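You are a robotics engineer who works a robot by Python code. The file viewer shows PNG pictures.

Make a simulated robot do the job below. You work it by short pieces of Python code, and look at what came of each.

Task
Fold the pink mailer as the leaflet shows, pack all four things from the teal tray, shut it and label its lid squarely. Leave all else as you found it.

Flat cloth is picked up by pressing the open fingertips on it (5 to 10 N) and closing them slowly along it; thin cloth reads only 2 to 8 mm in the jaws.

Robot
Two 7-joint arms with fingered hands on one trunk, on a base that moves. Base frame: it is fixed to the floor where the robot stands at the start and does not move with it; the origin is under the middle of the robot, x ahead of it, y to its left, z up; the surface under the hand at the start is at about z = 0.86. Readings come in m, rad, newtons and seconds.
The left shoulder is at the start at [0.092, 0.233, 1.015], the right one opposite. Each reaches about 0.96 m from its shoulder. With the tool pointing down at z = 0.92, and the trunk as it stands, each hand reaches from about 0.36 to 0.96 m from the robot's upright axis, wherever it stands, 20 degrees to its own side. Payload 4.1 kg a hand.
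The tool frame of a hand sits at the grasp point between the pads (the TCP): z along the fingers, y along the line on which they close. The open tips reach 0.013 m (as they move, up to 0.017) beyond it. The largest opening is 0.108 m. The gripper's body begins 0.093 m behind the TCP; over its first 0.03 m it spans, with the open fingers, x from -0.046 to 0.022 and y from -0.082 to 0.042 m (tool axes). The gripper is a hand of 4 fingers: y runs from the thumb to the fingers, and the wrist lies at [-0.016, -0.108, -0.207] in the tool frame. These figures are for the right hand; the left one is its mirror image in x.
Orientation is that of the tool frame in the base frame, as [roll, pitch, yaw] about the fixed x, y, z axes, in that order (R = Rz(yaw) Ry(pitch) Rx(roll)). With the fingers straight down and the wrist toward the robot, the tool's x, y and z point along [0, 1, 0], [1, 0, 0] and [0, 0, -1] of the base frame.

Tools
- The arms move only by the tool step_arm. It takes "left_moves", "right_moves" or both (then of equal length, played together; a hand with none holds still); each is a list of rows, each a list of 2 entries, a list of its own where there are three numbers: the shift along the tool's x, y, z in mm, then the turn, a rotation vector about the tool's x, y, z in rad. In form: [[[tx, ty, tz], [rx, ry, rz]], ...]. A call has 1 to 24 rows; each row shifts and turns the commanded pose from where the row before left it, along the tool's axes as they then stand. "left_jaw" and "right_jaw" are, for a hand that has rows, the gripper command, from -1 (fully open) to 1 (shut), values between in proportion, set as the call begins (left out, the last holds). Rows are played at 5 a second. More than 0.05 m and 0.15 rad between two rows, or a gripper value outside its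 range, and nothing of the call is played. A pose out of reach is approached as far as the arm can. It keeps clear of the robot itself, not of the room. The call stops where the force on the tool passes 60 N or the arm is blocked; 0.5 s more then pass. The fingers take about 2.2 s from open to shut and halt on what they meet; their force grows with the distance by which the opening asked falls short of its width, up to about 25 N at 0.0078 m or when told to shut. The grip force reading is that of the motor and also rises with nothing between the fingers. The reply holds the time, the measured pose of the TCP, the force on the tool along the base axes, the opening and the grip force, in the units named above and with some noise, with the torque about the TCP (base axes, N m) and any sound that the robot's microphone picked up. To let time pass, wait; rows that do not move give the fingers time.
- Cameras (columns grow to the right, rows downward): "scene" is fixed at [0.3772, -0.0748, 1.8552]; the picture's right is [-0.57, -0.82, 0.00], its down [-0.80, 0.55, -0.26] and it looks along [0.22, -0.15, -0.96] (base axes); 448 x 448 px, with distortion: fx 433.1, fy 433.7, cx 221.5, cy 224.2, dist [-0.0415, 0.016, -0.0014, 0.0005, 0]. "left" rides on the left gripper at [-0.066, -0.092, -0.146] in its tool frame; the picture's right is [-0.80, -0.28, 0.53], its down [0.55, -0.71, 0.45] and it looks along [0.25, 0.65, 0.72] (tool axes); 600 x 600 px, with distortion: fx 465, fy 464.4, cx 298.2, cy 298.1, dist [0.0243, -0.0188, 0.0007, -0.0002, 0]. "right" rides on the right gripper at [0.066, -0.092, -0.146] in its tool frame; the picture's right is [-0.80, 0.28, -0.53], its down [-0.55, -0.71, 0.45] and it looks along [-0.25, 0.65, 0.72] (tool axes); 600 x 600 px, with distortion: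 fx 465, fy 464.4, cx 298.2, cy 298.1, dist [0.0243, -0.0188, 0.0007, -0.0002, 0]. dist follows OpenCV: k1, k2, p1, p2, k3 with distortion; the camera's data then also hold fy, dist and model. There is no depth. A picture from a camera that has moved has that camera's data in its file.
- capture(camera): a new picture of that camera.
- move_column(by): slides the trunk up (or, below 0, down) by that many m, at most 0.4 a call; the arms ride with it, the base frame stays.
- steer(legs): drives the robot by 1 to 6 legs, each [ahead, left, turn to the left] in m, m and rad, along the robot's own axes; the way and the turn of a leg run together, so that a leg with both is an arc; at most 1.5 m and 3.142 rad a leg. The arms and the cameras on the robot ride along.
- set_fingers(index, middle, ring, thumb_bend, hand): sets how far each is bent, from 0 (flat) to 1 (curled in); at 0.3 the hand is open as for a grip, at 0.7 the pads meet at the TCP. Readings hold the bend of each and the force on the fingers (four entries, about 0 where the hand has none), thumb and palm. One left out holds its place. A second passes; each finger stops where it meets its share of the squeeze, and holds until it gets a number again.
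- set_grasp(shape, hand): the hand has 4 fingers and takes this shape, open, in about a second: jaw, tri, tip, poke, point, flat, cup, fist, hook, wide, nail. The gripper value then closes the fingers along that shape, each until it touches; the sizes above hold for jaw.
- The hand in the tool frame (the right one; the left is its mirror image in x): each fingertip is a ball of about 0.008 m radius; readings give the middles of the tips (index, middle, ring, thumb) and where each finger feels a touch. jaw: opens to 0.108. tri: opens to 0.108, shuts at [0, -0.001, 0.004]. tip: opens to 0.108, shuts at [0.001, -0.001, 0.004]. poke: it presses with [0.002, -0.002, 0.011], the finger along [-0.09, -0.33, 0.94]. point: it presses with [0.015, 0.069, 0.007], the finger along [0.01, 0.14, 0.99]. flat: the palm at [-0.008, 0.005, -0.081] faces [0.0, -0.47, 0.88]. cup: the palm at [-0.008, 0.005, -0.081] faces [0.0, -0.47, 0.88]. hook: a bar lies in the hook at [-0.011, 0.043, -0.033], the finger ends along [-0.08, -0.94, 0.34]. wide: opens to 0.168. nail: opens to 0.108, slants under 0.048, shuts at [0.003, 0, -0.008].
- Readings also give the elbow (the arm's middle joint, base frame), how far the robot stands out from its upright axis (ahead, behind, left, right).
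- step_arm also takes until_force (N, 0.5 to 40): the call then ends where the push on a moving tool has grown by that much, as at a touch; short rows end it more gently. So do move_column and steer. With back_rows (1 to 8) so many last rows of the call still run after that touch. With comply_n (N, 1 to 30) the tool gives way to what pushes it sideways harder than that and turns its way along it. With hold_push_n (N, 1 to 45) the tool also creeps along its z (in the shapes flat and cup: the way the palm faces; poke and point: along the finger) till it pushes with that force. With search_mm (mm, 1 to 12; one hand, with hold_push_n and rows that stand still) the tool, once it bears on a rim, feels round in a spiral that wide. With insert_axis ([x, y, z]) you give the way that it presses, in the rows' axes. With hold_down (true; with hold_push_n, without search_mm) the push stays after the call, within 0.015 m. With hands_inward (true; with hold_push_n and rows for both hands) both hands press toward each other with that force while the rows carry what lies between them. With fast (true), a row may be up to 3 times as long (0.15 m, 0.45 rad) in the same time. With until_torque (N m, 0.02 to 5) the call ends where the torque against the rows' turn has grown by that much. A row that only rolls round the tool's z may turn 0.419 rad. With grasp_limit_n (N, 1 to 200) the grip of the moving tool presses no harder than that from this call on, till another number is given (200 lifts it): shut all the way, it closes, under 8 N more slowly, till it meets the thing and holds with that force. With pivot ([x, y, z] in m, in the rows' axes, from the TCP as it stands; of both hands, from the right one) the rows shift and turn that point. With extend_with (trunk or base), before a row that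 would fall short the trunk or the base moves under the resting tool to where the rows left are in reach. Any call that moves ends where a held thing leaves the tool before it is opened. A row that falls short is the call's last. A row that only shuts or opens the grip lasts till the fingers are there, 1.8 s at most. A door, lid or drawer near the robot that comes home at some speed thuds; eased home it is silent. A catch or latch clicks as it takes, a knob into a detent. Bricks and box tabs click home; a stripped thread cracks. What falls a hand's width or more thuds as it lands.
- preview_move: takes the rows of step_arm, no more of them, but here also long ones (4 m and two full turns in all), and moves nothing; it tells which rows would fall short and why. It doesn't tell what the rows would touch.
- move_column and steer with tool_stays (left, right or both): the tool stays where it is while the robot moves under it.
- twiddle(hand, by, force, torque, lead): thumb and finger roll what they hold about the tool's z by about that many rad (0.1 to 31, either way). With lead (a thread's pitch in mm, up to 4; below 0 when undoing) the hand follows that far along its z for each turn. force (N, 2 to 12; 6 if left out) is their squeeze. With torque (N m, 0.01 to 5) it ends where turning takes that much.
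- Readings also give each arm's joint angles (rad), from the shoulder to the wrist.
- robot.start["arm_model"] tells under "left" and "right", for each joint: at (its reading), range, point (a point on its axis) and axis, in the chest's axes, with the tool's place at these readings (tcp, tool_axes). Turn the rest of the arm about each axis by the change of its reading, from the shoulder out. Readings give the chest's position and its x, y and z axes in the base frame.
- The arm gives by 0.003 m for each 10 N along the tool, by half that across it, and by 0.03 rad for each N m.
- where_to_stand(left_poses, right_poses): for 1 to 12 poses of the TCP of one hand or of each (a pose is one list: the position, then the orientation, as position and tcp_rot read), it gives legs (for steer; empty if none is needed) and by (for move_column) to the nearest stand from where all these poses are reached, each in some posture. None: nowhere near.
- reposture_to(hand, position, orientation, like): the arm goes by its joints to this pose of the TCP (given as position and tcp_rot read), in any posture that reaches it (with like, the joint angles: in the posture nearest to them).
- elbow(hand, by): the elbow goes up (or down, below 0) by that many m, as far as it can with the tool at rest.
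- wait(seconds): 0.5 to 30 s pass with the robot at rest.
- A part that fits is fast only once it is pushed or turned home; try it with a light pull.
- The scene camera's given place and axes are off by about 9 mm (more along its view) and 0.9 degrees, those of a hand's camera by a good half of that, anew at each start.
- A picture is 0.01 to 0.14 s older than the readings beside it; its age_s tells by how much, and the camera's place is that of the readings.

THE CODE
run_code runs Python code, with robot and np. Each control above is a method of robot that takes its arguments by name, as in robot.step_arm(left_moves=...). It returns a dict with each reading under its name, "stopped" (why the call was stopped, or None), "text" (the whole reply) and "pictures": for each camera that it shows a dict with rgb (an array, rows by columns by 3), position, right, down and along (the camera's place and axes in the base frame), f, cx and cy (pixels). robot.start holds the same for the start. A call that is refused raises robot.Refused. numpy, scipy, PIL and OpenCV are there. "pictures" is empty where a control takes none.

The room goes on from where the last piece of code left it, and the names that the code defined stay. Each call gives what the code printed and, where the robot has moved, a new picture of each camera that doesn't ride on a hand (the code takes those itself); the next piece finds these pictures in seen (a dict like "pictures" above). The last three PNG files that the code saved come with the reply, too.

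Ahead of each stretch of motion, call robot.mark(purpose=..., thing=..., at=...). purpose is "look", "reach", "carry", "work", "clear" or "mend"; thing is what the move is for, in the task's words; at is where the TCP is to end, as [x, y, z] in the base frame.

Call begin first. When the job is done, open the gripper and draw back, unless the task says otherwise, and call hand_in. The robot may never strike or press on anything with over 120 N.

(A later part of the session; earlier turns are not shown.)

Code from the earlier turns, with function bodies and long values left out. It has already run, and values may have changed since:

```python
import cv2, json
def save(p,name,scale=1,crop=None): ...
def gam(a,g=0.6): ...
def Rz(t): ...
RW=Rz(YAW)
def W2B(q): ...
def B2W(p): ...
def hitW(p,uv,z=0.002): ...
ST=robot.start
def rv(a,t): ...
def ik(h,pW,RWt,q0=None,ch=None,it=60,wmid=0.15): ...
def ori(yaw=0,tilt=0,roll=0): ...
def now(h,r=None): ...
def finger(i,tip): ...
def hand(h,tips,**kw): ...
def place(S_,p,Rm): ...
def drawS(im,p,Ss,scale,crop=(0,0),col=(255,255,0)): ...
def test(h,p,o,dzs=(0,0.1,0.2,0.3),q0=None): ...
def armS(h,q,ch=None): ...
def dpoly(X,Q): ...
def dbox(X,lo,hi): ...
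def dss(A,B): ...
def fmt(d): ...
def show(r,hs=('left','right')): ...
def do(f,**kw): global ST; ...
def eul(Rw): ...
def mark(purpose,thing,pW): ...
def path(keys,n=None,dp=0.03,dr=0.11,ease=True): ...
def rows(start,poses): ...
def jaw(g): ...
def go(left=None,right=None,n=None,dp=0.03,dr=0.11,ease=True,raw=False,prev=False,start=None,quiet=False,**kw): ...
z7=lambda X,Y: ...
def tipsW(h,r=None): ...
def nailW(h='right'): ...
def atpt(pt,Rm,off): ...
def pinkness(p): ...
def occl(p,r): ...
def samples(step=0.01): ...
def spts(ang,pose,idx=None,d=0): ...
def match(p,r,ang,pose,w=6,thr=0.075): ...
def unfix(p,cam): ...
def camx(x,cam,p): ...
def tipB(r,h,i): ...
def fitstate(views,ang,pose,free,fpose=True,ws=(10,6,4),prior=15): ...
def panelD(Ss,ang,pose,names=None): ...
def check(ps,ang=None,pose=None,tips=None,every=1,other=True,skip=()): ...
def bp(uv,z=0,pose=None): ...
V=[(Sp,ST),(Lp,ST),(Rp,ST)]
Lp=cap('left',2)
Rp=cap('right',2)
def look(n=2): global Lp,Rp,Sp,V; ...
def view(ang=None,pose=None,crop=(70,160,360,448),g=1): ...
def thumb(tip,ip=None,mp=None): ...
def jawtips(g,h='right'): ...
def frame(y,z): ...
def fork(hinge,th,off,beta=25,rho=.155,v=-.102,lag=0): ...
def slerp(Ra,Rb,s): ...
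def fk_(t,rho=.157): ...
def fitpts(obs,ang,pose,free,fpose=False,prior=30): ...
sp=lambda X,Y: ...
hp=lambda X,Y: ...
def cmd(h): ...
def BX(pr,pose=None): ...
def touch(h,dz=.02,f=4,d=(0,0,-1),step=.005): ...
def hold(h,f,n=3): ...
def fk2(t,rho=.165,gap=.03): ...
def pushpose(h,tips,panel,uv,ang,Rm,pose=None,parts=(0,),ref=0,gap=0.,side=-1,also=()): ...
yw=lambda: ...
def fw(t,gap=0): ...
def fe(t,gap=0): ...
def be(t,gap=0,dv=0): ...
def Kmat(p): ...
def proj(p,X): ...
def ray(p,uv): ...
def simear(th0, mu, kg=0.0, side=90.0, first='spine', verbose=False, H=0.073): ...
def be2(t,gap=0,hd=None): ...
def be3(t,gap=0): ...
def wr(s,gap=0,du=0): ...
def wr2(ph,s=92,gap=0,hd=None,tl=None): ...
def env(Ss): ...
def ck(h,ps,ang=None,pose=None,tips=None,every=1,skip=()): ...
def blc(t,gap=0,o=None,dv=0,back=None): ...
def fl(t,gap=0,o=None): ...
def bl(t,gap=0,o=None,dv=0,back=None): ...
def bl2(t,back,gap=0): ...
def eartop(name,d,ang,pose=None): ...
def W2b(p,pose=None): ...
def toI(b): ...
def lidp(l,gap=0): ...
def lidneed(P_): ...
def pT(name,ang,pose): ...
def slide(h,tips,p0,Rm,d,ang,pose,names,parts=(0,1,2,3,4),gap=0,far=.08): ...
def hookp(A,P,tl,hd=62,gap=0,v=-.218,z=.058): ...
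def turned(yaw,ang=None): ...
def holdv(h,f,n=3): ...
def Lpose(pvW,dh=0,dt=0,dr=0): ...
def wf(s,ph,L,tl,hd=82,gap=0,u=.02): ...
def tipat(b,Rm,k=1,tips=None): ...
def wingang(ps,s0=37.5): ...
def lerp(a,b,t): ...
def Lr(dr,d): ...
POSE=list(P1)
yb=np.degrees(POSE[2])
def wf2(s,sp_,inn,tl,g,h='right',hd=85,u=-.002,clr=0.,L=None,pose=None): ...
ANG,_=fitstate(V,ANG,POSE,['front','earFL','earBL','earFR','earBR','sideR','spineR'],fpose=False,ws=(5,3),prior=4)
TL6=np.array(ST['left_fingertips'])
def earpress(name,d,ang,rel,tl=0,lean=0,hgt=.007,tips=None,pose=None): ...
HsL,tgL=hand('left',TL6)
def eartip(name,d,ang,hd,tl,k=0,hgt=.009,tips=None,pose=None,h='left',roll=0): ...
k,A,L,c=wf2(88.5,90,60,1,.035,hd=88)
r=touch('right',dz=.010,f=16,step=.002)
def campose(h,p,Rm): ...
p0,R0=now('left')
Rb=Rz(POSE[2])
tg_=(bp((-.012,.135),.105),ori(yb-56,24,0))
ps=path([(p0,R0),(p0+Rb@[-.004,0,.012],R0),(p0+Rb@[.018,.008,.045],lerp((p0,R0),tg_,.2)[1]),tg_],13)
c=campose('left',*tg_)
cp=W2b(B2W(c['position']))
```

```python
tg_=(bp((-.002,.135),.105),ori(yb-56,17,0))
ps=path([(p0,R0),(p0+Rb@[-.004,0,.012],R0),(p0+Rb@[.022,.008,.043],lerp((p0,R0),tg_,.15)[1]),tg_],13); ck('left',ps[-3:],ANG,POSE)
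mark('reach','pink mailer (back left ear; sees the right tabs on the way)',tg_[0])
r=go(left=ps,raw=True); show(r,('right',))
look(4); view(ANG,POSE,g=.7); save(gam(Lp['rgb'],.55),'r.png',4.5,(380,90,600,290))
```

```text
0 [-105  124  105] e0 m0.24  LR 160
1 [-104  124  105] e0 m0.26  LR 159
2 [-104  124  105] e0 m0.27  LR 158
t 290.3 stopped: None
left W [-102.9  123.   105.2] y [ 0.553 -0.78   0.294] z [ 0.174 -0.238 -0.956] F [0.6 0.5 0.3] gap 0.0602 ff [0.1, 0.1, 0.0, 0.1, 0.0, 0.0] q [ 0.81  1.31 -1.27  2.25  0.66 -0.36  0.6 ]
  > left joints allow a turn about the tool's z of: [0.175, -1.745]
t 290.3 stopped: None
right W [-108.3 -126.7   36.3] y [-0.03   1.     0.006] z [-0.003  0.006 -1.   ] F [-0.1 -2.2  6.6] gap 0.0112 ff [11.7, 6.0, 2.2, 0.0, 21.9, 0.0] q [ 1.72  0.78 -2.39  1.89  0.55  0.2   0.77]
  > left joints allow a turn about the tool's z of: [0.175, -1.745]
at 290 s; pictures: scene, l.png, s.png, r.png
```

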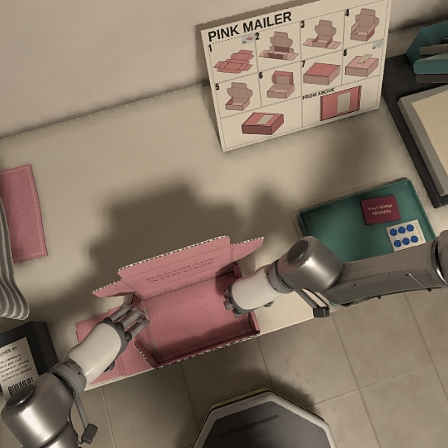

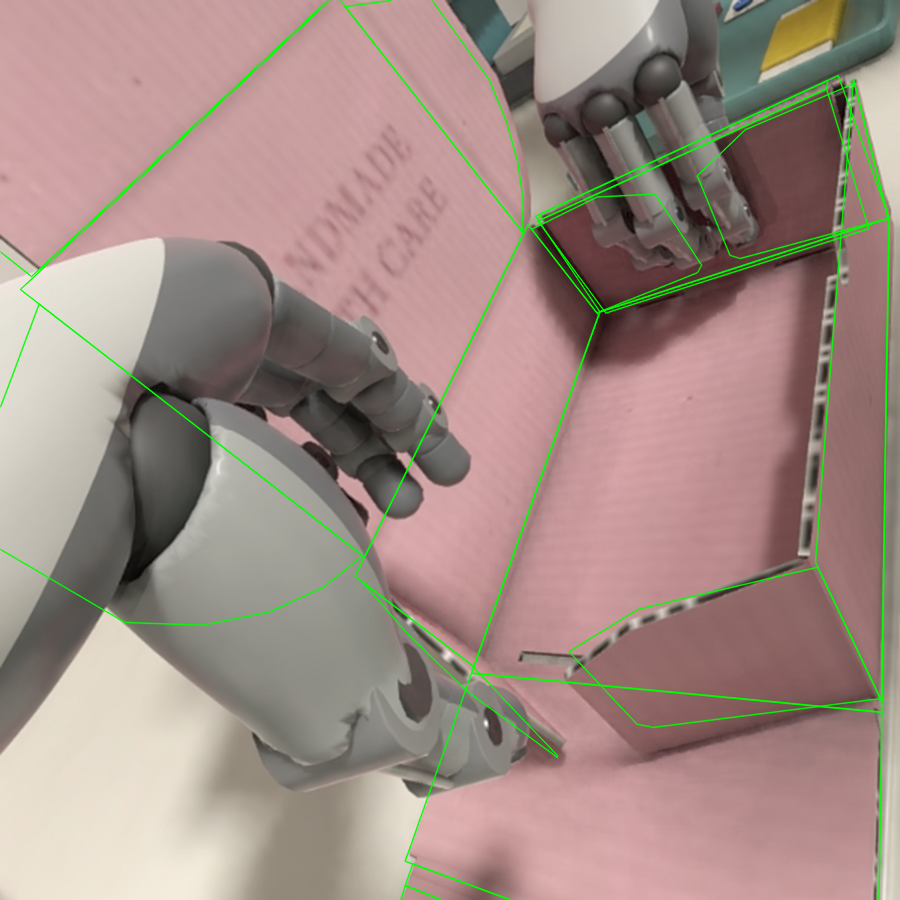

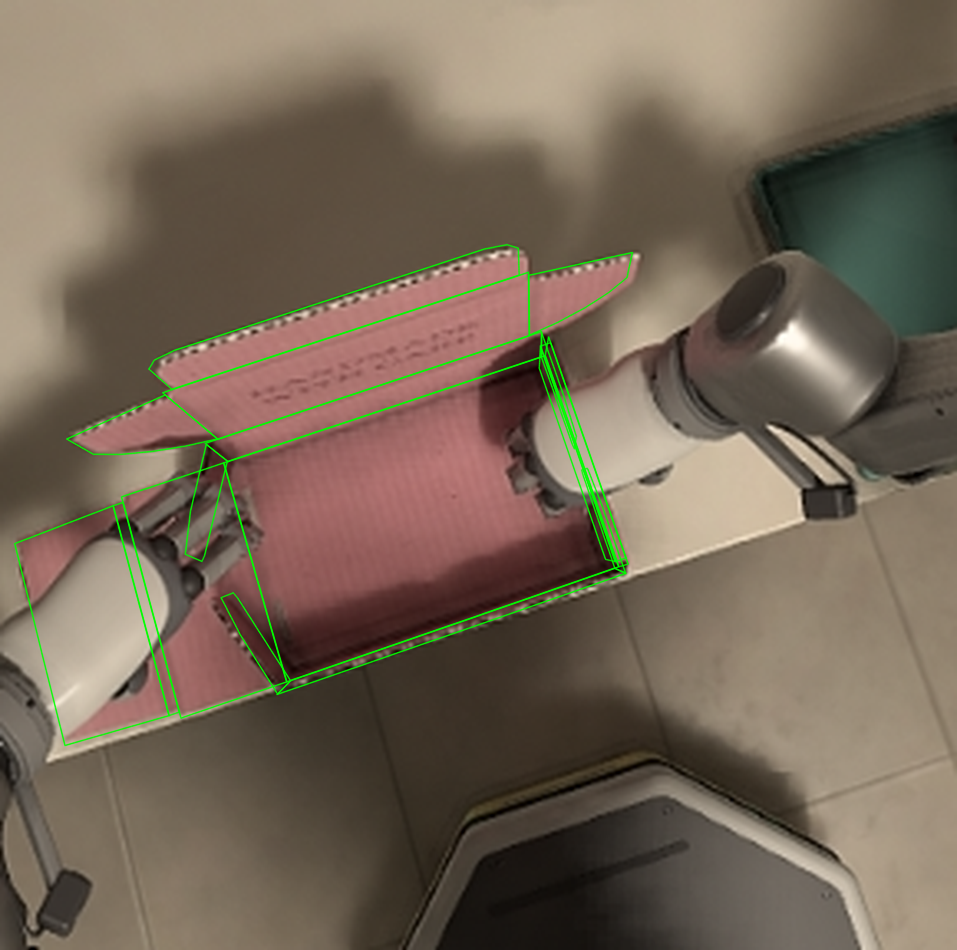

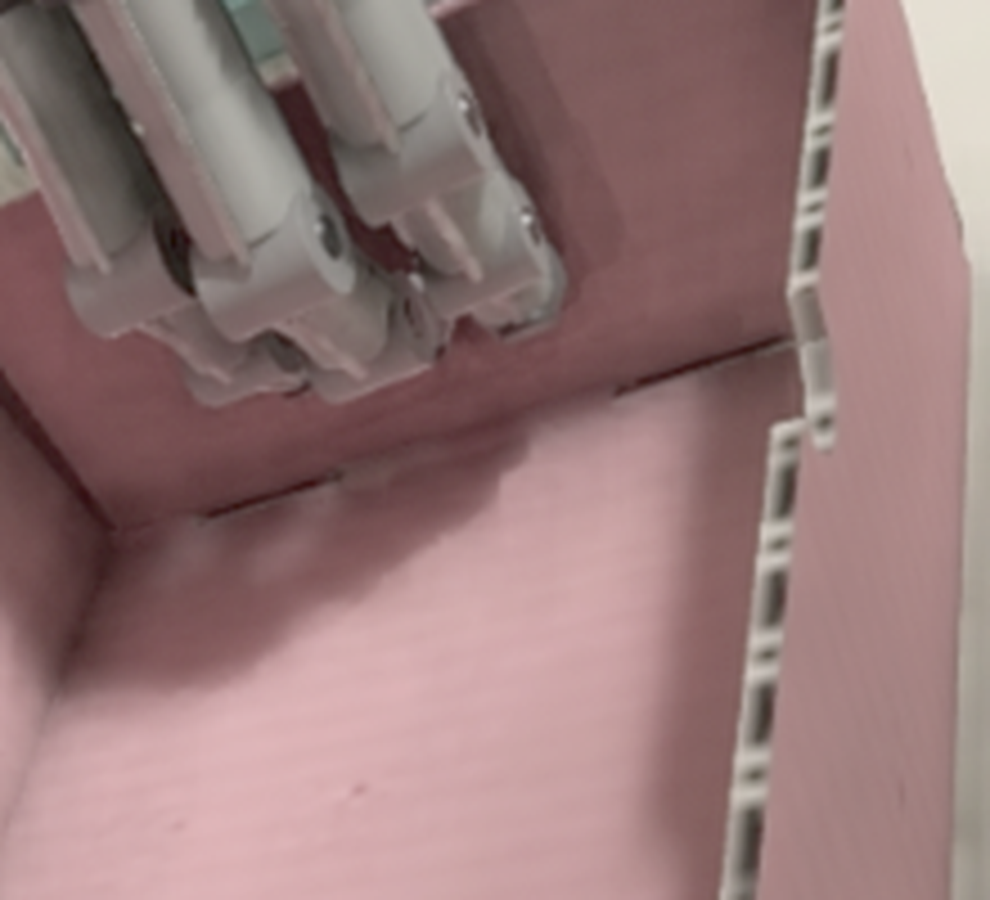

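```python
acc=np.mean([robot.capture(camera='left')['pictures']['left']['rgb'].astype(float) for _ in range(16)],0)
def enh(a,crop,sc,lo=None,hi=None):
    x0,y0,x1,y1=crop; c=a[y0:y1,x0:x1]; lo=np.percentile(c,1) if lo is None else lo; hi=np.percentile(c,99.5) if hi is None else hi
    return cv2.resize(np.clip((c-lo)/(hi-lo),0,1)**.75*255,None,fx=sc,fy=sc,interpolation=cv2.INTER_CUBIC).clip(0,255).astype(np.uint8)
save(enh(acc,(395,170,485,220),11),'l.png'); save(enh(acc,(480,145,570,195),11),'r.png'); save(enh(acc,(490,35,590,105),10),'s.png')
for z in (.002,.005): print(z,proj(Lp,W2B([bp((u,-.1085),z) for u in(.0686,.053,.027,-.027,-.053)])).round(1).tolist())
```

```text
0.002 [[404.4, 211.4], [420.2, 206.4], [448.5, 197.5], [516.6, 176.0], [554.8, 164.0]]
0.005 [[402.8, 208.9], [418.6, 203.9], [446.9, 194.8], [515.1, 173.0], [553.5, 160.7]]
at 290 s; pictures: l.png, r.png, s.png
```

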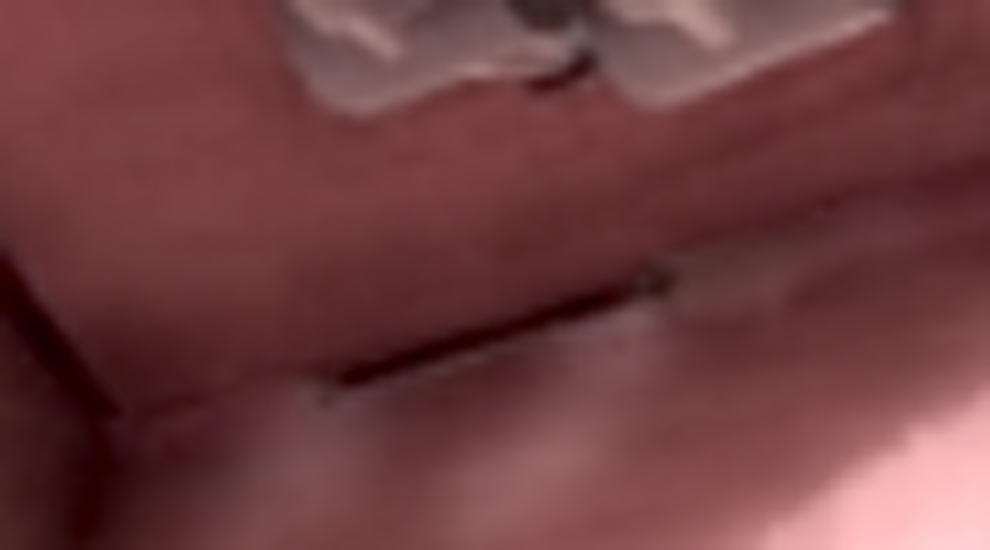

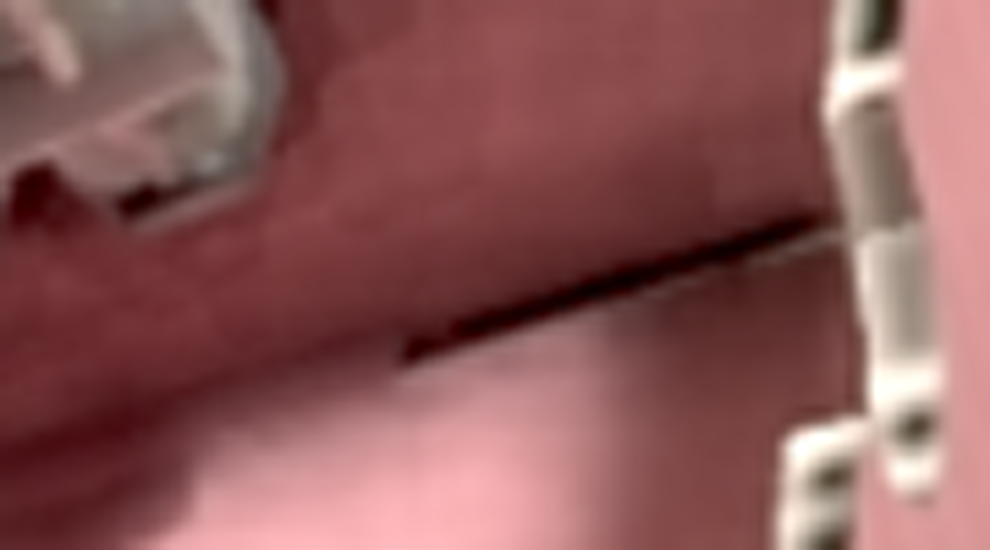

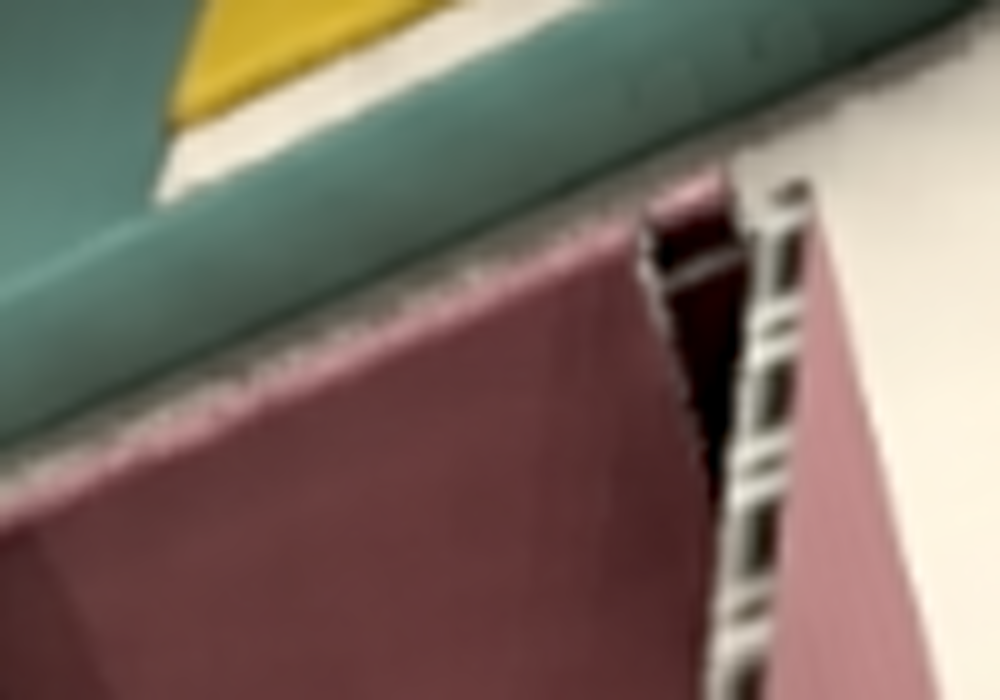

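```python
POSE=[-.0975,-.0135,np.radians(1.4)]; ANG.update(front=87,earFL=68,earBL=60,spineR=78,innerR=102)
A1,P1=fitstate(V,ANG,POSE,['back','front','earFL','earBL'],ws=(4,3),prior=4)
ANG.update({k:A1[k] for k in('back','front','earFL','earBL')}); POSE=list(P1); yb=np.degrees(POSE[2])
print((np.array([W2b(t) for t in tipsW('right')])*1e3).round())
p0,R0=now('left')
for hd,tl in ((-15,28),(-25,30),(0,30)):
    k=atpt(bp((-.057,-.1125),.087),ori(yb+hd,tl,0),TL6[0]); print(hd,tl); ck('left',[k],ANG,POSE)
k=atpt(bp((-.057,-.1125),.087),ori(yb-15,28,0),TL6[0]); hov=(k[0]+[-.002,0,.008],k[1])
ps=path([(p0,R0),(bp((-.04,.07),.125),lerp((p0,R0),k,.3)[1]),(bp((-.095,-.02),.12),lerp((p0,R0),k,.75)[1]),(k[0]+[-.008,.012,.022],k[1]),hov],15); ck('left',ps,ANG,POSE)
```

```text
n [154, 132, 143] pose [-99.4 -12.7] 0.77 {'back': '86.6±0.1', 'front': '89.5±0.2', 'earFL': '69.6±1.1', 'earBL': '61.3±1.2'}
[[ -18. -102.   33.]
 [  -1. -102.   34.]
 [  16. -101.   36.]
 [ -11. -121.   35.]]
-15 28
0 [-186 -108   73] e0 m0.37  [idx:spineR 2] [idx:innerR 2] [mid:spineR 10] [mid:innerR 10] LR 6
-25 30
0 [-182 -103   72] e0 m0.33  [idx:spineR 2] [idx:innerR 2] [mid:spineR 9] [mid:innerR 9] LR 0
0 30
0 [-189 -117   72] e0 m0.30  [idx:spineR 2] [idx:innerR 2] [mid:spineR 10] [mid:innerR 10] LR 12
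0 [-108  114  109] e0 m0.25  LR 149
1 [-115  102  114] e0 m0.21  LR 139
2 [-122   88  119] e0 m0.17  LR 129
3 [-131   73  123] e0 m0.13  LR 115
4 [-141   55  125] e0 m0.09  LR 101
5 [-154   37  125] e0 m0.06  LR 86
6 [-169   18  124] e0 m0.03  LR 72
7 [-183   -1  123] e0 m0.02  LR 62
8 [-192  -21  121] e0 m0.03  LR 52
9 [-194  -40  119] e0 m0.08  LR 40
10 [-194  -60  114] e0 m0.14  LR 29
11 [-194  -78  106] e0 m0.22  LR 22
12 [-194  -92   98] e0 m0.27  LR 15
13 [-193 -102   90] e0 m0.31  LR 12
14 [-188 -108   81] e0 m0.35  [idx:spineR 10] [idx:innerR 10] LR 9
at 290 s; pictures: none, as the robot has not moved
```

```python
Hr_,tr_=hand('right',ST['right_fingertips']); AR=np.r_[place(Hr_,*now('right')),armS('right',ST['right_joint angles'])]; tr_=np.r_[tr_,[5]*(len(AR)-len(tr_))]
for hd,tl in ((-10,30),(-10,42),(0,45),(-10,52),(10,45)):
    k=atpt(bp((-.059,-.1125),.087),ori(yb+hd,tl,0),TL6[0]); q,e,er,mg,_=ik('left',*k); AL=np.r_[place(HsL,*k),armS('left',q)]; tl_=np.r_[tgL,[5]*(len(AL)-len(tgL))]
    D=np.linalg.norm(AL[:,None,:3]-AR[None,:,:3],axis=2)-AL[:,None,3]-AR[None,:,3]; i,j=np.unravel_index(D.argmin(),D.shape)
    d=panelD(AL,ANG,POSE,['front','earFR'])
    print(hd,tl,'m%.2f'%mg,'LR %.0f'%(D.min()*1e3),tl_[i],(W2b(AL[i,:3])*1e3).round(),tr_[j],(W2b(AR[j,:3])*1e3).round(),fmt(d),'tbl %.0f'%(env(AL)['table']*1e3))
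```

```text
-10 30 m0.45 LR 10 1 [-52. -94. 111.] 0 [-21. -86. 116.] front 15 earFR 9 tbl 56
-10 42 m0.55 LR 15 1 [-57. -93. 112.] 0 [-21. -86. 116.] front 15 earFR 9 tbl 41
0 45 m0.44 LR 20 1 [-62. -93. 112.] 0 [-21. -86. 116.] front 15 earFR 9 tbl 39
-10 52 m0.57 LR 16 2 [-55. -77.  90.] 0 [-20. -80.  89.] front 15 earFR 9 tbl 28
10 45 m0.33 LR 23 1 [-65. -94. 112.] 0 [-21. -86. 116.] front 12 earFR 9 tbl 40
at 290 s; pictures: none, as the robot has not moved
```

```python
k=atpt(bp((-.058,-.1125),.087),ori(yb-2,44,0),TL6[0]); hov=(k[0]+[-.002,0,.008],k[1])
ps=path([(p0,R0),(bp((-.025,.06),.128),lerp((p0,R0),k,.35)[1]),(bp((-.075,-.03),.128),lerp((p0,R0),k,.8)[1]),(k[0]+[-.012,.02,.035],k[1]),hov],15); ck('left',ps,ANG,POSE)
```

```text
0 [-105  112  110] e0 m0.25  LR 148
1 [-108   99  115] e0 m0.22  LR 138
2 [-113   84  121] e0 m0.18  LR 127
3 [-118   67  126] e0 m0.15  LR 114
4 [-124   49  128] e0 m0.13  LR 98
5 [-133   30  128] e0 m0.12  LR 82
6 [-143   11  128] e0 m0.12  LR 66
7 [-154   -8  128] e0 m0.14  LR 51
8 [-165  -27  128] e0 m0.19  LR 39
9 [-175  -46  128] e0 m0.25  LR 30
10 [-186  -67  121] e0 m0.34  LR 25
11 [-195  -85  108] e0 m0.45  LR 27
12 [-197  -99   96] e0 m0.52  LR 28
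13 [-193 -109   83] e0 m0.54  LR 24
14 [-187 -116   72] e0 m0.52  [idx:spineR 10] [idx:innerR 10] LR 20
at 290 s; pictures: none, as the robot has not moved
```

```python
mark('reach','pink mailer (top of the right wall)',k[0])
r=go(left=ps,raw=True); show(r,('right',))
look(3); view(ANG,POSE,g=.8); print((np.array([W2b(t) for t in tipsW('left')])*1e3).round(1))
```

```text
t 294.5 stopped: None
left W [-188.7 -114.6   73.4] y [ 0.722 -0.015  0.692] z [ 0.691 -0.016 -0.722] F [ 0.4 -0.5  0.6] gap 0.0602 ff [0.0, 0.1, 0.0, 0.0, 0.0, 0.1] q [ 0.28  0.17 -1.32  1.93 -1.08 -1.49  1.31]
  > left joints allow a turn about the tool's z of: [4.014, -0.698]
t 294.5 stopped: None
right W [-108.2 -127.1   36.4] y [-0.032  0.999  0.01 ] z [-0.002  0.01  -1.   ] F [0.4 1.6 5.7] gap 0.0111 ff [13.9, 6.1, 2.5, 0.0, 21.0, 0.0] q [ 1.72  0.78 -2.4   1.88  0.55  0.21  0.77]
  > left joints allow a turn about the tool's z of: [4.014, -0.698]
[[ -61.3 -110.5   96.2]
 [ -61.2  -93.5   95.7]
 [ -62.1  -74.   100.1]
 [-116.3  -96.4   45.7]]
at 295 s; pictures: scene, l.png, r.png, s.png
```

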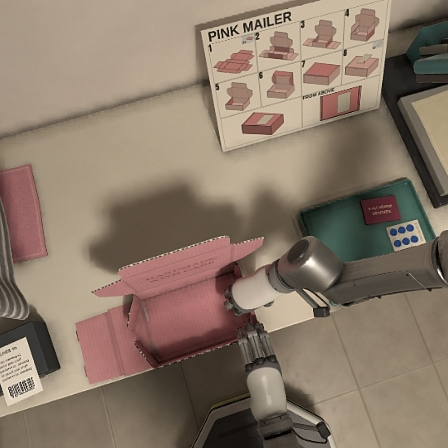

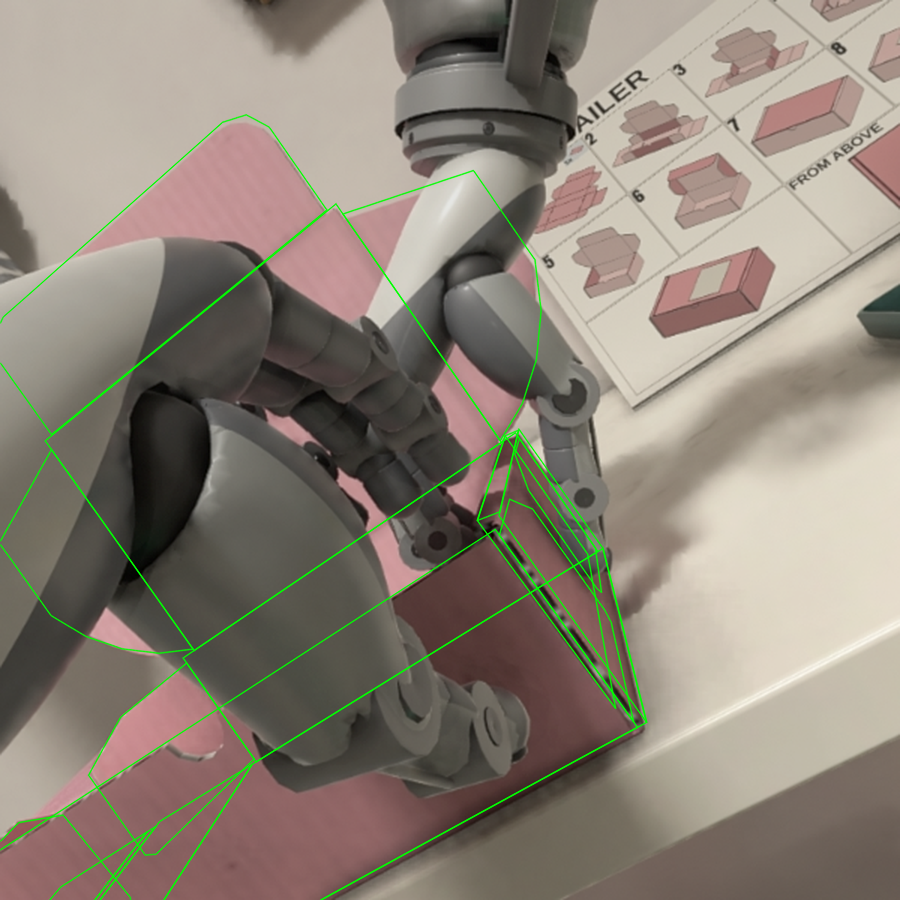

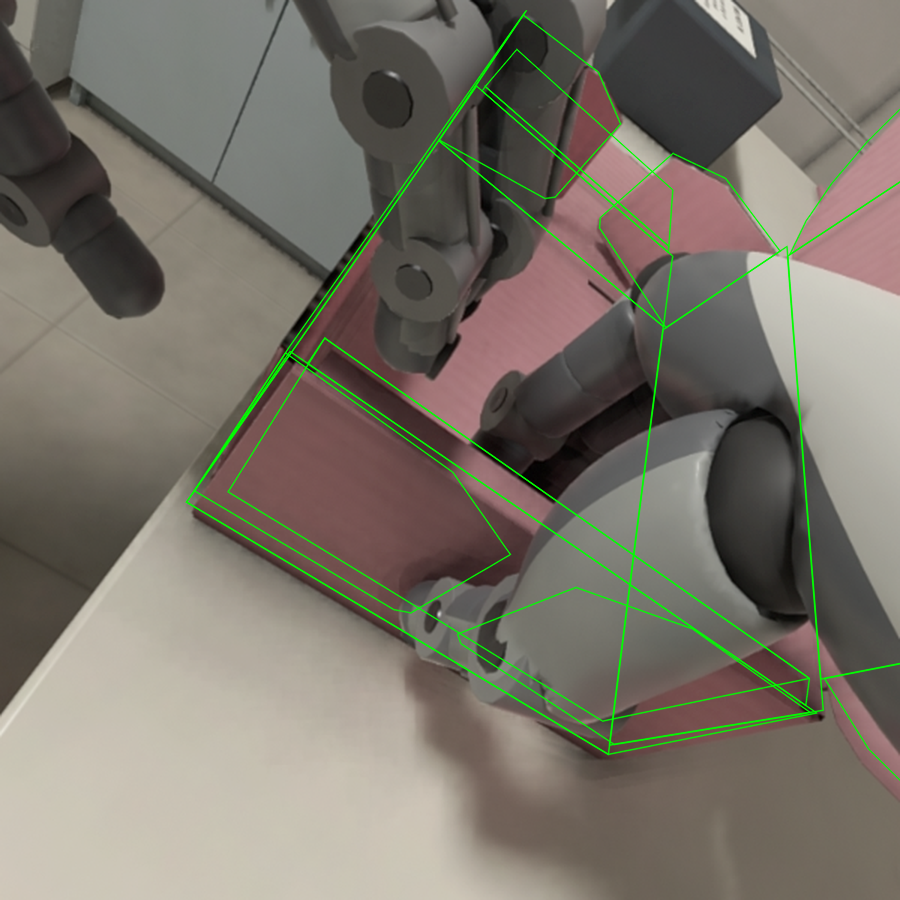

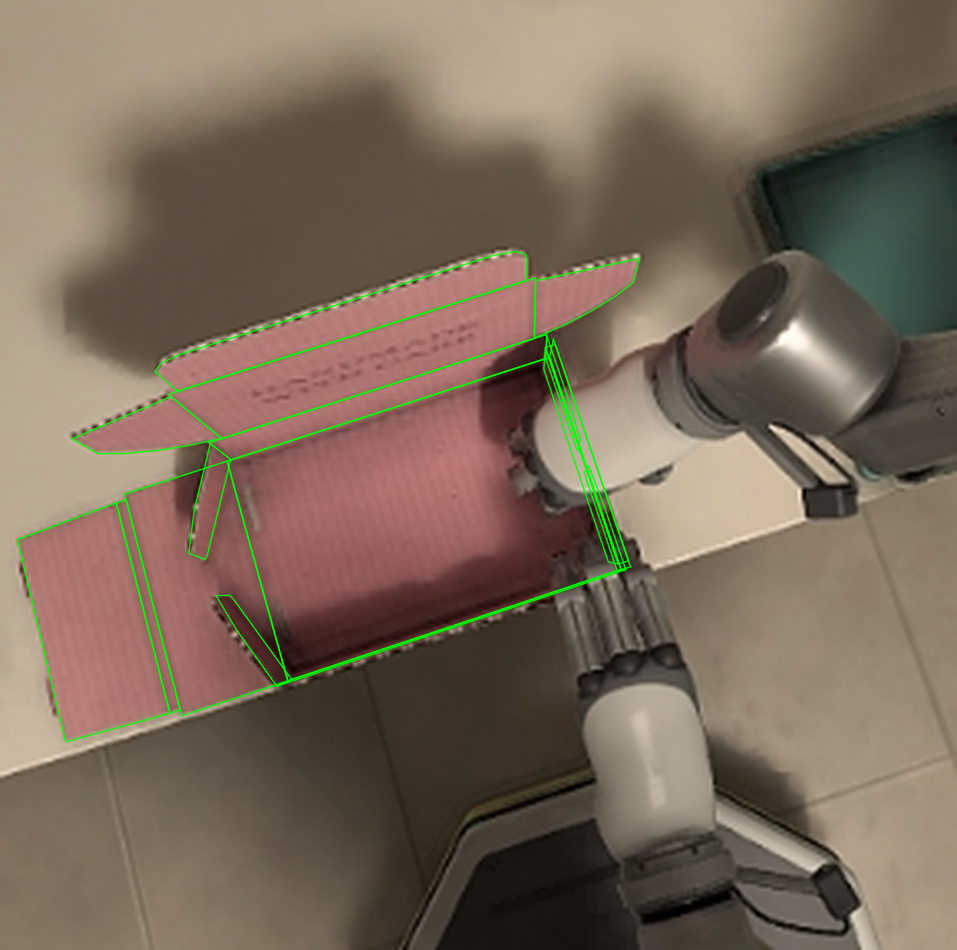

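```python
mark('work','pink mailer (press right tabs into slots)',now('left')[0]+[0,0,-.012])
r=do(robot.step_arm,right_moves=[[[0,0,0],[0,0,0]]]*2,right_jaw=1,grasp_limit_n=9); show(r,('right',))
p0,R0=now('left'); Rb=Rz(POSE[2])
ps=[(p0+Rb@[.002,-.0015,-.004],R0)]+[(p0+Rb@[.003,-.0015,-.004-.003*i],R0) for i in range(1,9)]
r=go(left=ps,raw=True,until_force=16); show(r,('right',))
pl,Rl=now('left'); print([None if t is None else (W2b(pl+Rl@t)*1e3).round(1) for t in ST['left_touch']])
```

```text
t 295.4 stopped: None
right W [-108.5 -127.    36.4] y [-0.032  0.999  0.008] z [-0.002  0.008 -1.   ] F [0.1 1.1 4.7] gap 0.013 ff [6.1, 2.8, 1.3, 0.1, 8.2, 0.0] q [ 1.72  0.78 -2.4   1.88  0.55  0.21  0.77]
  > right joints allow a turn about the tool's z of: [2.793, -5.061]
t 298.1 stopped: stopped in row 9 (left hand): the force on the tool changed by as much as was asked; the commanded pose now lies on the row's line, as far along as the tool got
left W [-186.1 -117.7   55.4] y [ 0.707 -0.013  0.707] z [ 0.707 -0.024 -0.707] F [ 2.  -0.5 10.2] gap 0.0618 ff [10.3, 0.0, 0.0, 0.0, 0.0, 0.1] q [ 0.28  0.18 -1.34  1.87 -1.11 -1.46  1.39]
  > left joints allow a turn about the tool's z of: [3.84, -0.698]
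  > stopped in row 9 (left hand): the force on the tool changed by as much as was asked; the commanded pose now lies on the row's line, as far along as the tool got
t 298.1 stopped: stopped in row 9 (left hand): the force on the tool changed by as much as was asked; the commanded pose now lies on the row's line, as far along as the tool got
right W [-108.2 -126.8   36.3] y [-0.032  0.999  0.008] z [-0.002  0.008 -1.   ] F [-0.7  0.7  2.6] gap 0.0138 ff [4.6, 1.7, 0.9, 0.1, 6.5, 0.0] q [ 1.72  0.78 -2.4   1.88  0.56  0.21  0.77]
  > left joints allow a turn about the tool's z of: [3.84, -0.698]
  > stopped in row 9 (left hand): the force on the tool changed by as much as was asked; the commanded pose now lies on the row's line, as far along as the tool got
[array([ -55.8, -111.8,   76.3]), None, None, None]
at 298 s; pictures: scene
```

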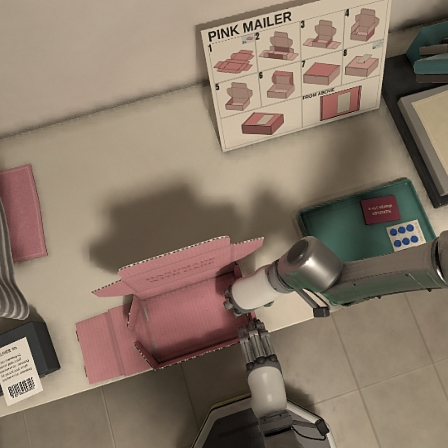

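```python
print(ST['text'][:400]); print([l[:28] for l in ST['text'].split('\n')])
def avgraw(cam,n=10): return np.mean([robot.capture(camera=cam)['pictures'][cam]['rgb'].astype(float) for _ in range(n)],0)
aL=avgraw('left'); aR=avgraw('right'); look(1)
save(enh(aL,(270,270,450,500),4.2),'l.png'); save(enh(aR,(110,170,330,370),4.5),'r.png')
```

```text
time: 298.1
left_position: [0.3439, -0.1403, 0.9154]
left_tcp_rot: [2.356, 0.008, 1.247]
left_force: [1.8, -1.1, 10.2]
left_ft_torque: [-0.17, -0.28, 0.02]
left_finger_gap: 0.0618
left_grasp_force: 0.0
left_shape: wide
left_bend: [0.46, 0.48, 0.48, 0.47]
left_finger forces: [10.3, 0.0, 0.0, 0.0, 0.0, 0.1]
left_fingertips: [[-0.0087, 0.0412, 0.0042], [0.0081, 0.0366, 0.0041], [0.0276, 0.0385, -0.00
['time: 298.1', 'left_position: [0.3439, -0.1', 'left_tcp_rot: [2.356, 0.008,', 'left_force: [1.8, -1.1, 10.2', 'left_ft_torque: [-0.17, -0.2', 'left_finger_gap: 0.0618', 'left_grasp_force: 0.0', 'left_shape: wide', 'left_bend: [0.46, 0.48, 0.48', 'left_finger forces: [10.3, 0', 'left_fingertips: [[-0.0087, ', 'left_touch: [[-0.0069, 0.037', 'left_joint angles: [0.278, 0', 'left_elbow: [0.1721, 0.2653,', 'right_position: [0.4157, -0.', 'right_tcp_rot: [3.134, -0.00', 'right_force: [-0.5, 0.9, 2.6', 'right_ft_torque: [0.05, 0.02', 'right_finger_gap: 0.0138', 'right_grasp_force: 8.9', 'right_shape: jaw', 'right_bend: [0.67, 0.67, 0.6', 'right_finger forces: [4.6, 1', 'right_fingertips: [[0.0089, ', 'right_touch: [[0.0076, 0.007', 'right_joint angles: [1.724, ', 'right_elbow: [0.2308, -0.425', 'left joints allow a turn abo', 'trunk travel left (down, up)', 'robot x, y, heading: [-0.084', 'stands out: [0.614, 0.289, 0', 'chest position: [-0.0781, 0.', 'chest axes: [[0.9577, -0.287', 'stopped in row 9 (left hand)']
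at 298 s; pictures: l.png, r.png
```

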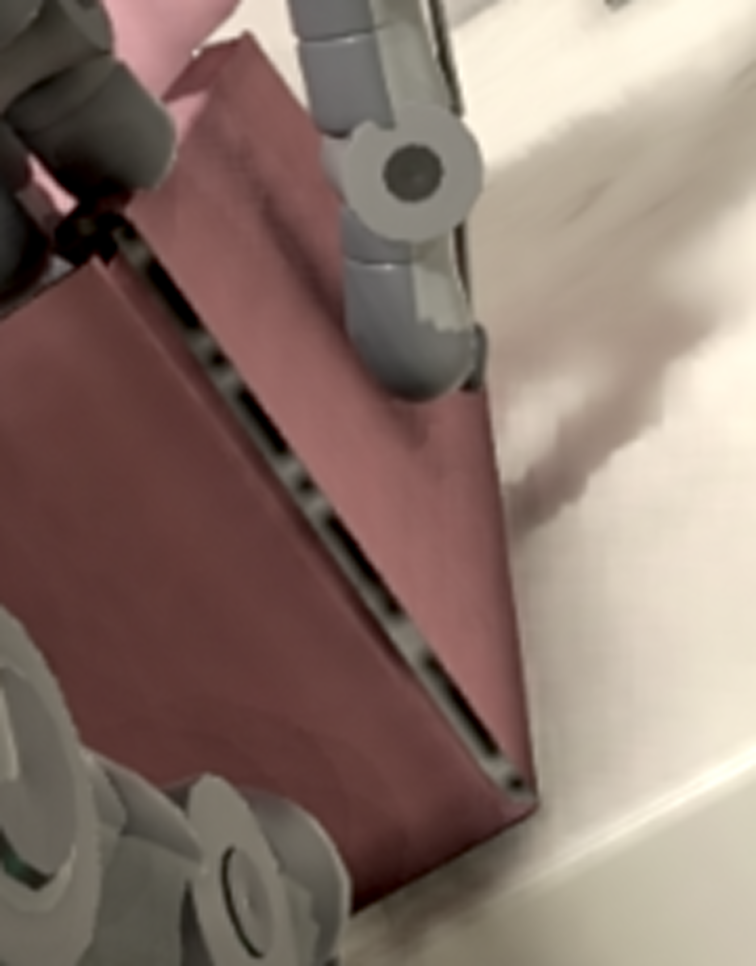

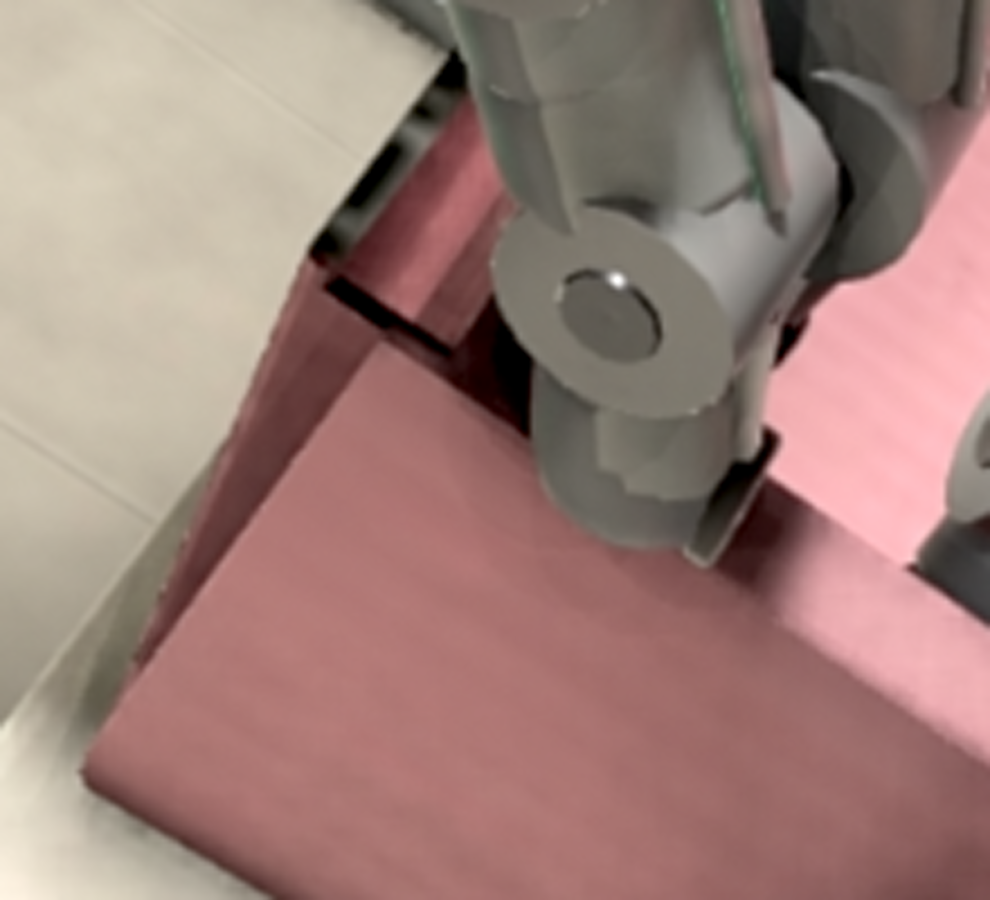

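```python
def Ryz(y,z): y=np.array(y,float); z=np.array(z,float); z/=np.linalg.norm(z); y-=z*(y@z); y/=np.linalg.norm(y); return np.c_[np.cross(y,z),y,z]
c0=campose('left',np.array([-100.3,35.5,30.4])/1e3,Ryz([.876,-.482,-.003],[0,.006,-1])); P0=[-.0985,-.011,np.radians(1.4)]
for nm,px in dict(corner=(578,157),bs_out1=(620,173),bs_out2=(693,177),bs_in1=(617,181),bs_in2=(690,186),fs_out=(836,190),fs_in=(833,203),crease=(860,176),lslot1=(424,862),lslot2=(435,852)).items():
    print(nm,(W2b(hitW(c0,hp(*px),.0026),P0)*1e3).round(1))
c1=campose('left',np.array([-102.9,123.0,105.2])/1e3,Ryz([.553,-.78,.294],[.174,-.238,-.956]))
for nm,px in dict(corner=(395+105/11,170+425/11),bt1=(395+330/11,170+395/11),bt2=(395+665/11,170+293/11),ft1=(480+400/11,145+368/11),ft2=(480+835/11,145+235/11),lsl_in=hp(521,652),lsl_out=hp(520,661),lcorner=hp(478,672)).items():
    print(nm,(W2b(hitW(c1,px,.0026))*1e3).round(1))
save(enh(acc,(300,400,420,480),8),'l.png'); save(enh(acc,(340,90,470,230),7),'r.png')
```

```text
Traceback (most recent call last):
  File "code201", line 4, in <module>
    print(nm,(W2b(hitW(c0,hp(*px),.0026),P0)*1e3).round(1))
              ~~~^^^^^^^^^^^^^^^^^^^^^^^^^^^
  File "code110", line 11, in W2b
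    pose=POSE if pose is None else pose; return Rz(-pose[2])@(np.array(p)-np.r_[pose[:2],0])
                                                ~~~~~~~~~~~~^^~~~~~~~~~~~~~~~~~~~~~~~~~~~~~~
ValueError: matmul: Input operand 1 has a mismatch in its core dimension 0, with gufunc signature (n?,k),(k,m?)->(n?,m?) (size 1 is different from 3)
at 298 s; pictures: none, as the robot has not moved
```

```python
def hw(c,px,z=.0026): return np.ravel(hitW(c,px,z))
for nm,px in dict(corner=(578,157),bs_out1=(620,173),bs_out2=(693,177),bs_in1=(617,181),bs_in2=(690,186),fs_out=(836,190),fs_in=(833,203),crease=(860,176),lslot1=(424,862),lslot2=(435,852)).items():
    print(nm,(W2b(hw(c0,hp(*px)),P0)*1e3).round(1))
c1=campose('left',np.array([-102.9,123.0,105.2])/1e3,Ryz([.553,-.78,.294],[.174,-.238,-.956]))
for nm,px in dict(corner=(395+105/11,170+425/11),bt1=(395+330/11,170+395/11),bt2=(395+665/11,170+293/11),ft1=(480+400/11,145+368/11),ft2=(480+835/11,145+235/11),lsl_in=hp(521,652),lsl_out=hp(520,661),lcorner=hp(478,672)).items():
    print(nm,(W2b(hw(c1,px))*1e3).round(1))
save(enh(acc,(300,400,420,480),8),'l.png'); save(enh(acc,(340,90,470,230),7),'r.png')
```

```text
corner [  78.3 -114.5    2.6]
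bs_out1 [  54.2 -108.6    2.6]
bs_out2 [  24.3 -109.3    2.6]
bs_in1 [  53.2 -104.9    2.6]
bs_in2 [  23.3 -105.6    2.6]
fs_out [ -23.2 -108.6    2.6]
fs_in [ -24.6 -104.     2.6]
crease [ -27.3 -114.1    2.6]
lslot1 [-23.2 111.5   2.6]
lslot2 [-24.4 107.6   2.6]
corner [  74.3 -114.5    2.6]
bt1 [  52.5 -109.     2.6]
bt2 [  24.7 -108.8    2.6]
ft1 [ -23.6 -108.1    2.6]
ft2 [ -50.7 -108.1    2.6]
lsl_in [ 55.2 107.    2.6]
lsl_out [ 54.2 110.9   2.6]
lcorner [ 74.3 117.4   2.6]
at 298 s; pictures: l.png, r.png
```

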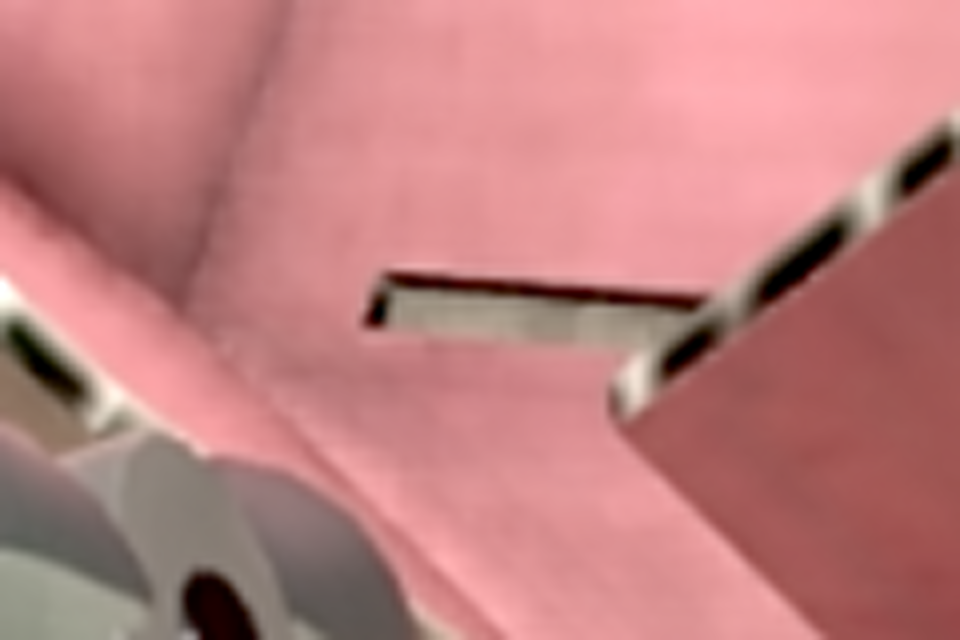

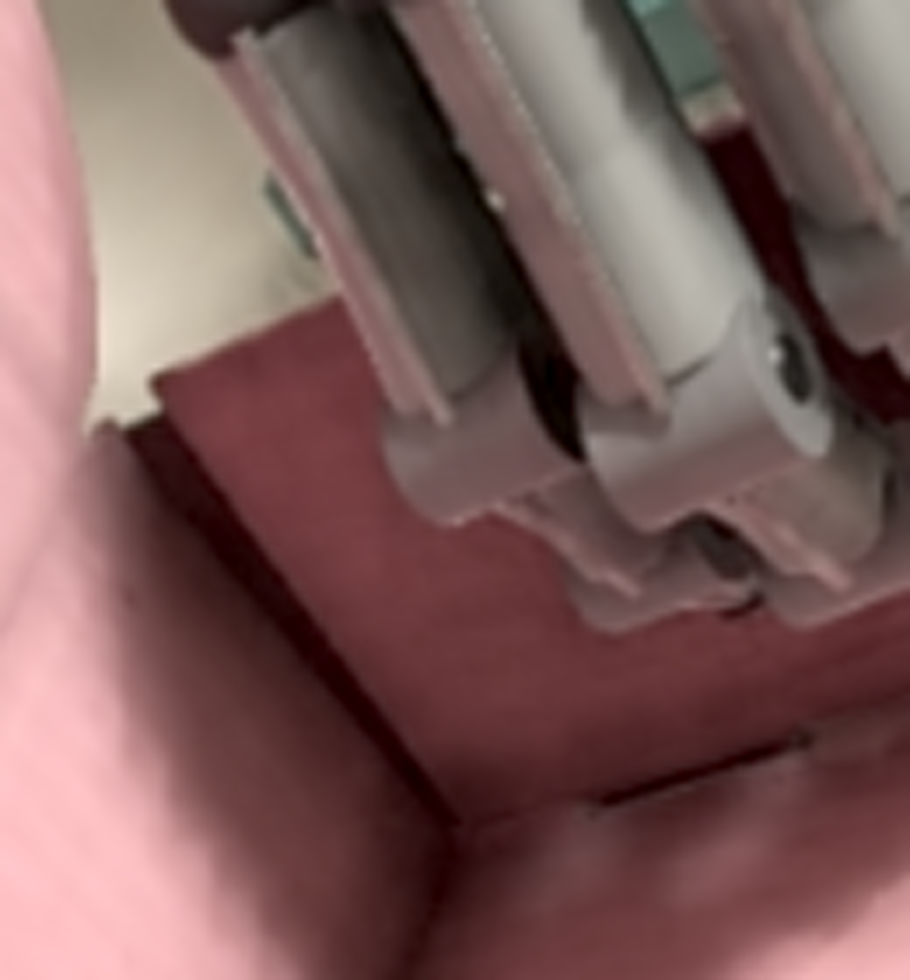

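```python
r=do(robot.step_arm,right_moves=[[[0,0,0],[0,0,0]]]*3,right_jaw=jaw(.0175),grasp_limit_n=200); show(r); print(r['right_fingertips'],r['right_touch'])
pl,Rl=now('left'); print([None if t is None else (W2b(pl+Rl@t)*1e3).round(1) for t in ST['left_touch']])
```

```text
t 299.2 stopped: None
left W [-185.  -119.    56.4] y [ 0.708 -0.009  0.707] z [ 0.706 -0.02  -0.708] F [ 3.  -1.6 12.5] gap 0.061 ff [13.4, 0.0, 0.1, 0.0, 0.0, 0.0] q [ 0.28  0.17 -1.33  1.87 -1.11 -1.46  1.39]
right W [-107.6 -128.1   35.3] y [-0.031  1.     0.006] z [-0.003  0.005 -1.   ] F [-0.1  1.4  0.2] gap 0.0175 ff [0.7, 0.6, 0.1, 0.0, 0.1, 0.0] q [ 1.72  0.78 -2.4   1.88  0.55  0.21  0.77]
  > right joints allow a turn about the tool's z of: [2.793, -6.283]
[[0.0081, 0.0148, 0.004], [-0.01, 0.015, 0.0027], [-0.0269, 0.015, 0.0012], [0.0008, -0.0102, 0.001]] [[0.0094, 0.0078, 0.0044], [-0.009, 0.0083, 0.0038], None, None]
[array([ -55.2, -113.3,   76.4]), None, None, None]
at 299 s; pictures: scene
```

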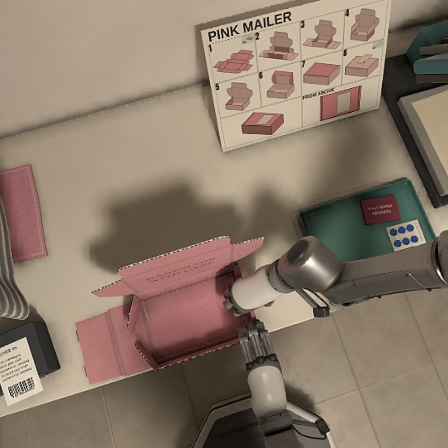

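```python
p0,R0=now('left'); r=go(left=[(p0+[0,0,.0009*i],R0) for i in range(1,10)],raw=True); show(r,('right',)); print(r['right_fingertips'],r['right_touch'])
pl,Rl=now('left'); print([None if t is None else (W2b(pl+Rl@t)*1e3).round(1) for t in ST['left_touch']])
aL=avgraw('left',6); aR=avgraw('right',6); look(1)
save(enh(aL,(270,270,450,500),4.2),'l.png'); save(enh(aR,(110,170,330,370),4.5),'r.png')
```

```text
t 301.5 stopped: None
left W [-184.1 -116.9   62.1] y [ 0.714 -0.016  0.7  ] z [ 0.7   -0.021 -0.714] F [ 1.3 -1.8  6.9] gap 0.0575 ff [7.2, 0.0, 0.0, 0.0, 0.1, 0.0] q [ 0.28  0.17 -1.32  1.89 -1.09 -1.46  1.36]
  > left joints allow a turn about the tool's z of: [3.84, -0.698]
t 301.5 stopped: None
right W [-107.4 -128.2   35.3] y [-0.031  1.     0.006] z [-0.003  0.005 -1.   ] F [ 0.5  2.1 -1.1] gap 0.0175 ff [1.4, 0.4, 0.1, 0.0, 0.1, 0.0] q [ 1.72  0.78 -2.4   1.88  0.55  0.21  0.77]
  > left joints allow a turn about the tool's z of: [3.84, -0.698]
[[0.0093, 0.0141, 0.0035], [-0.0094, 0.015, 0.0021], [-0.0269, 0.015, 0.0012], [0.0008, -0.0102, 0.001]] [[0.0097, 0.0076, 0.0033], None, None, None]
[array([ -57.6, -110.3,   77.5]), None, None, None]
at 301 s; pictures: scene, l.png, r.png
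```

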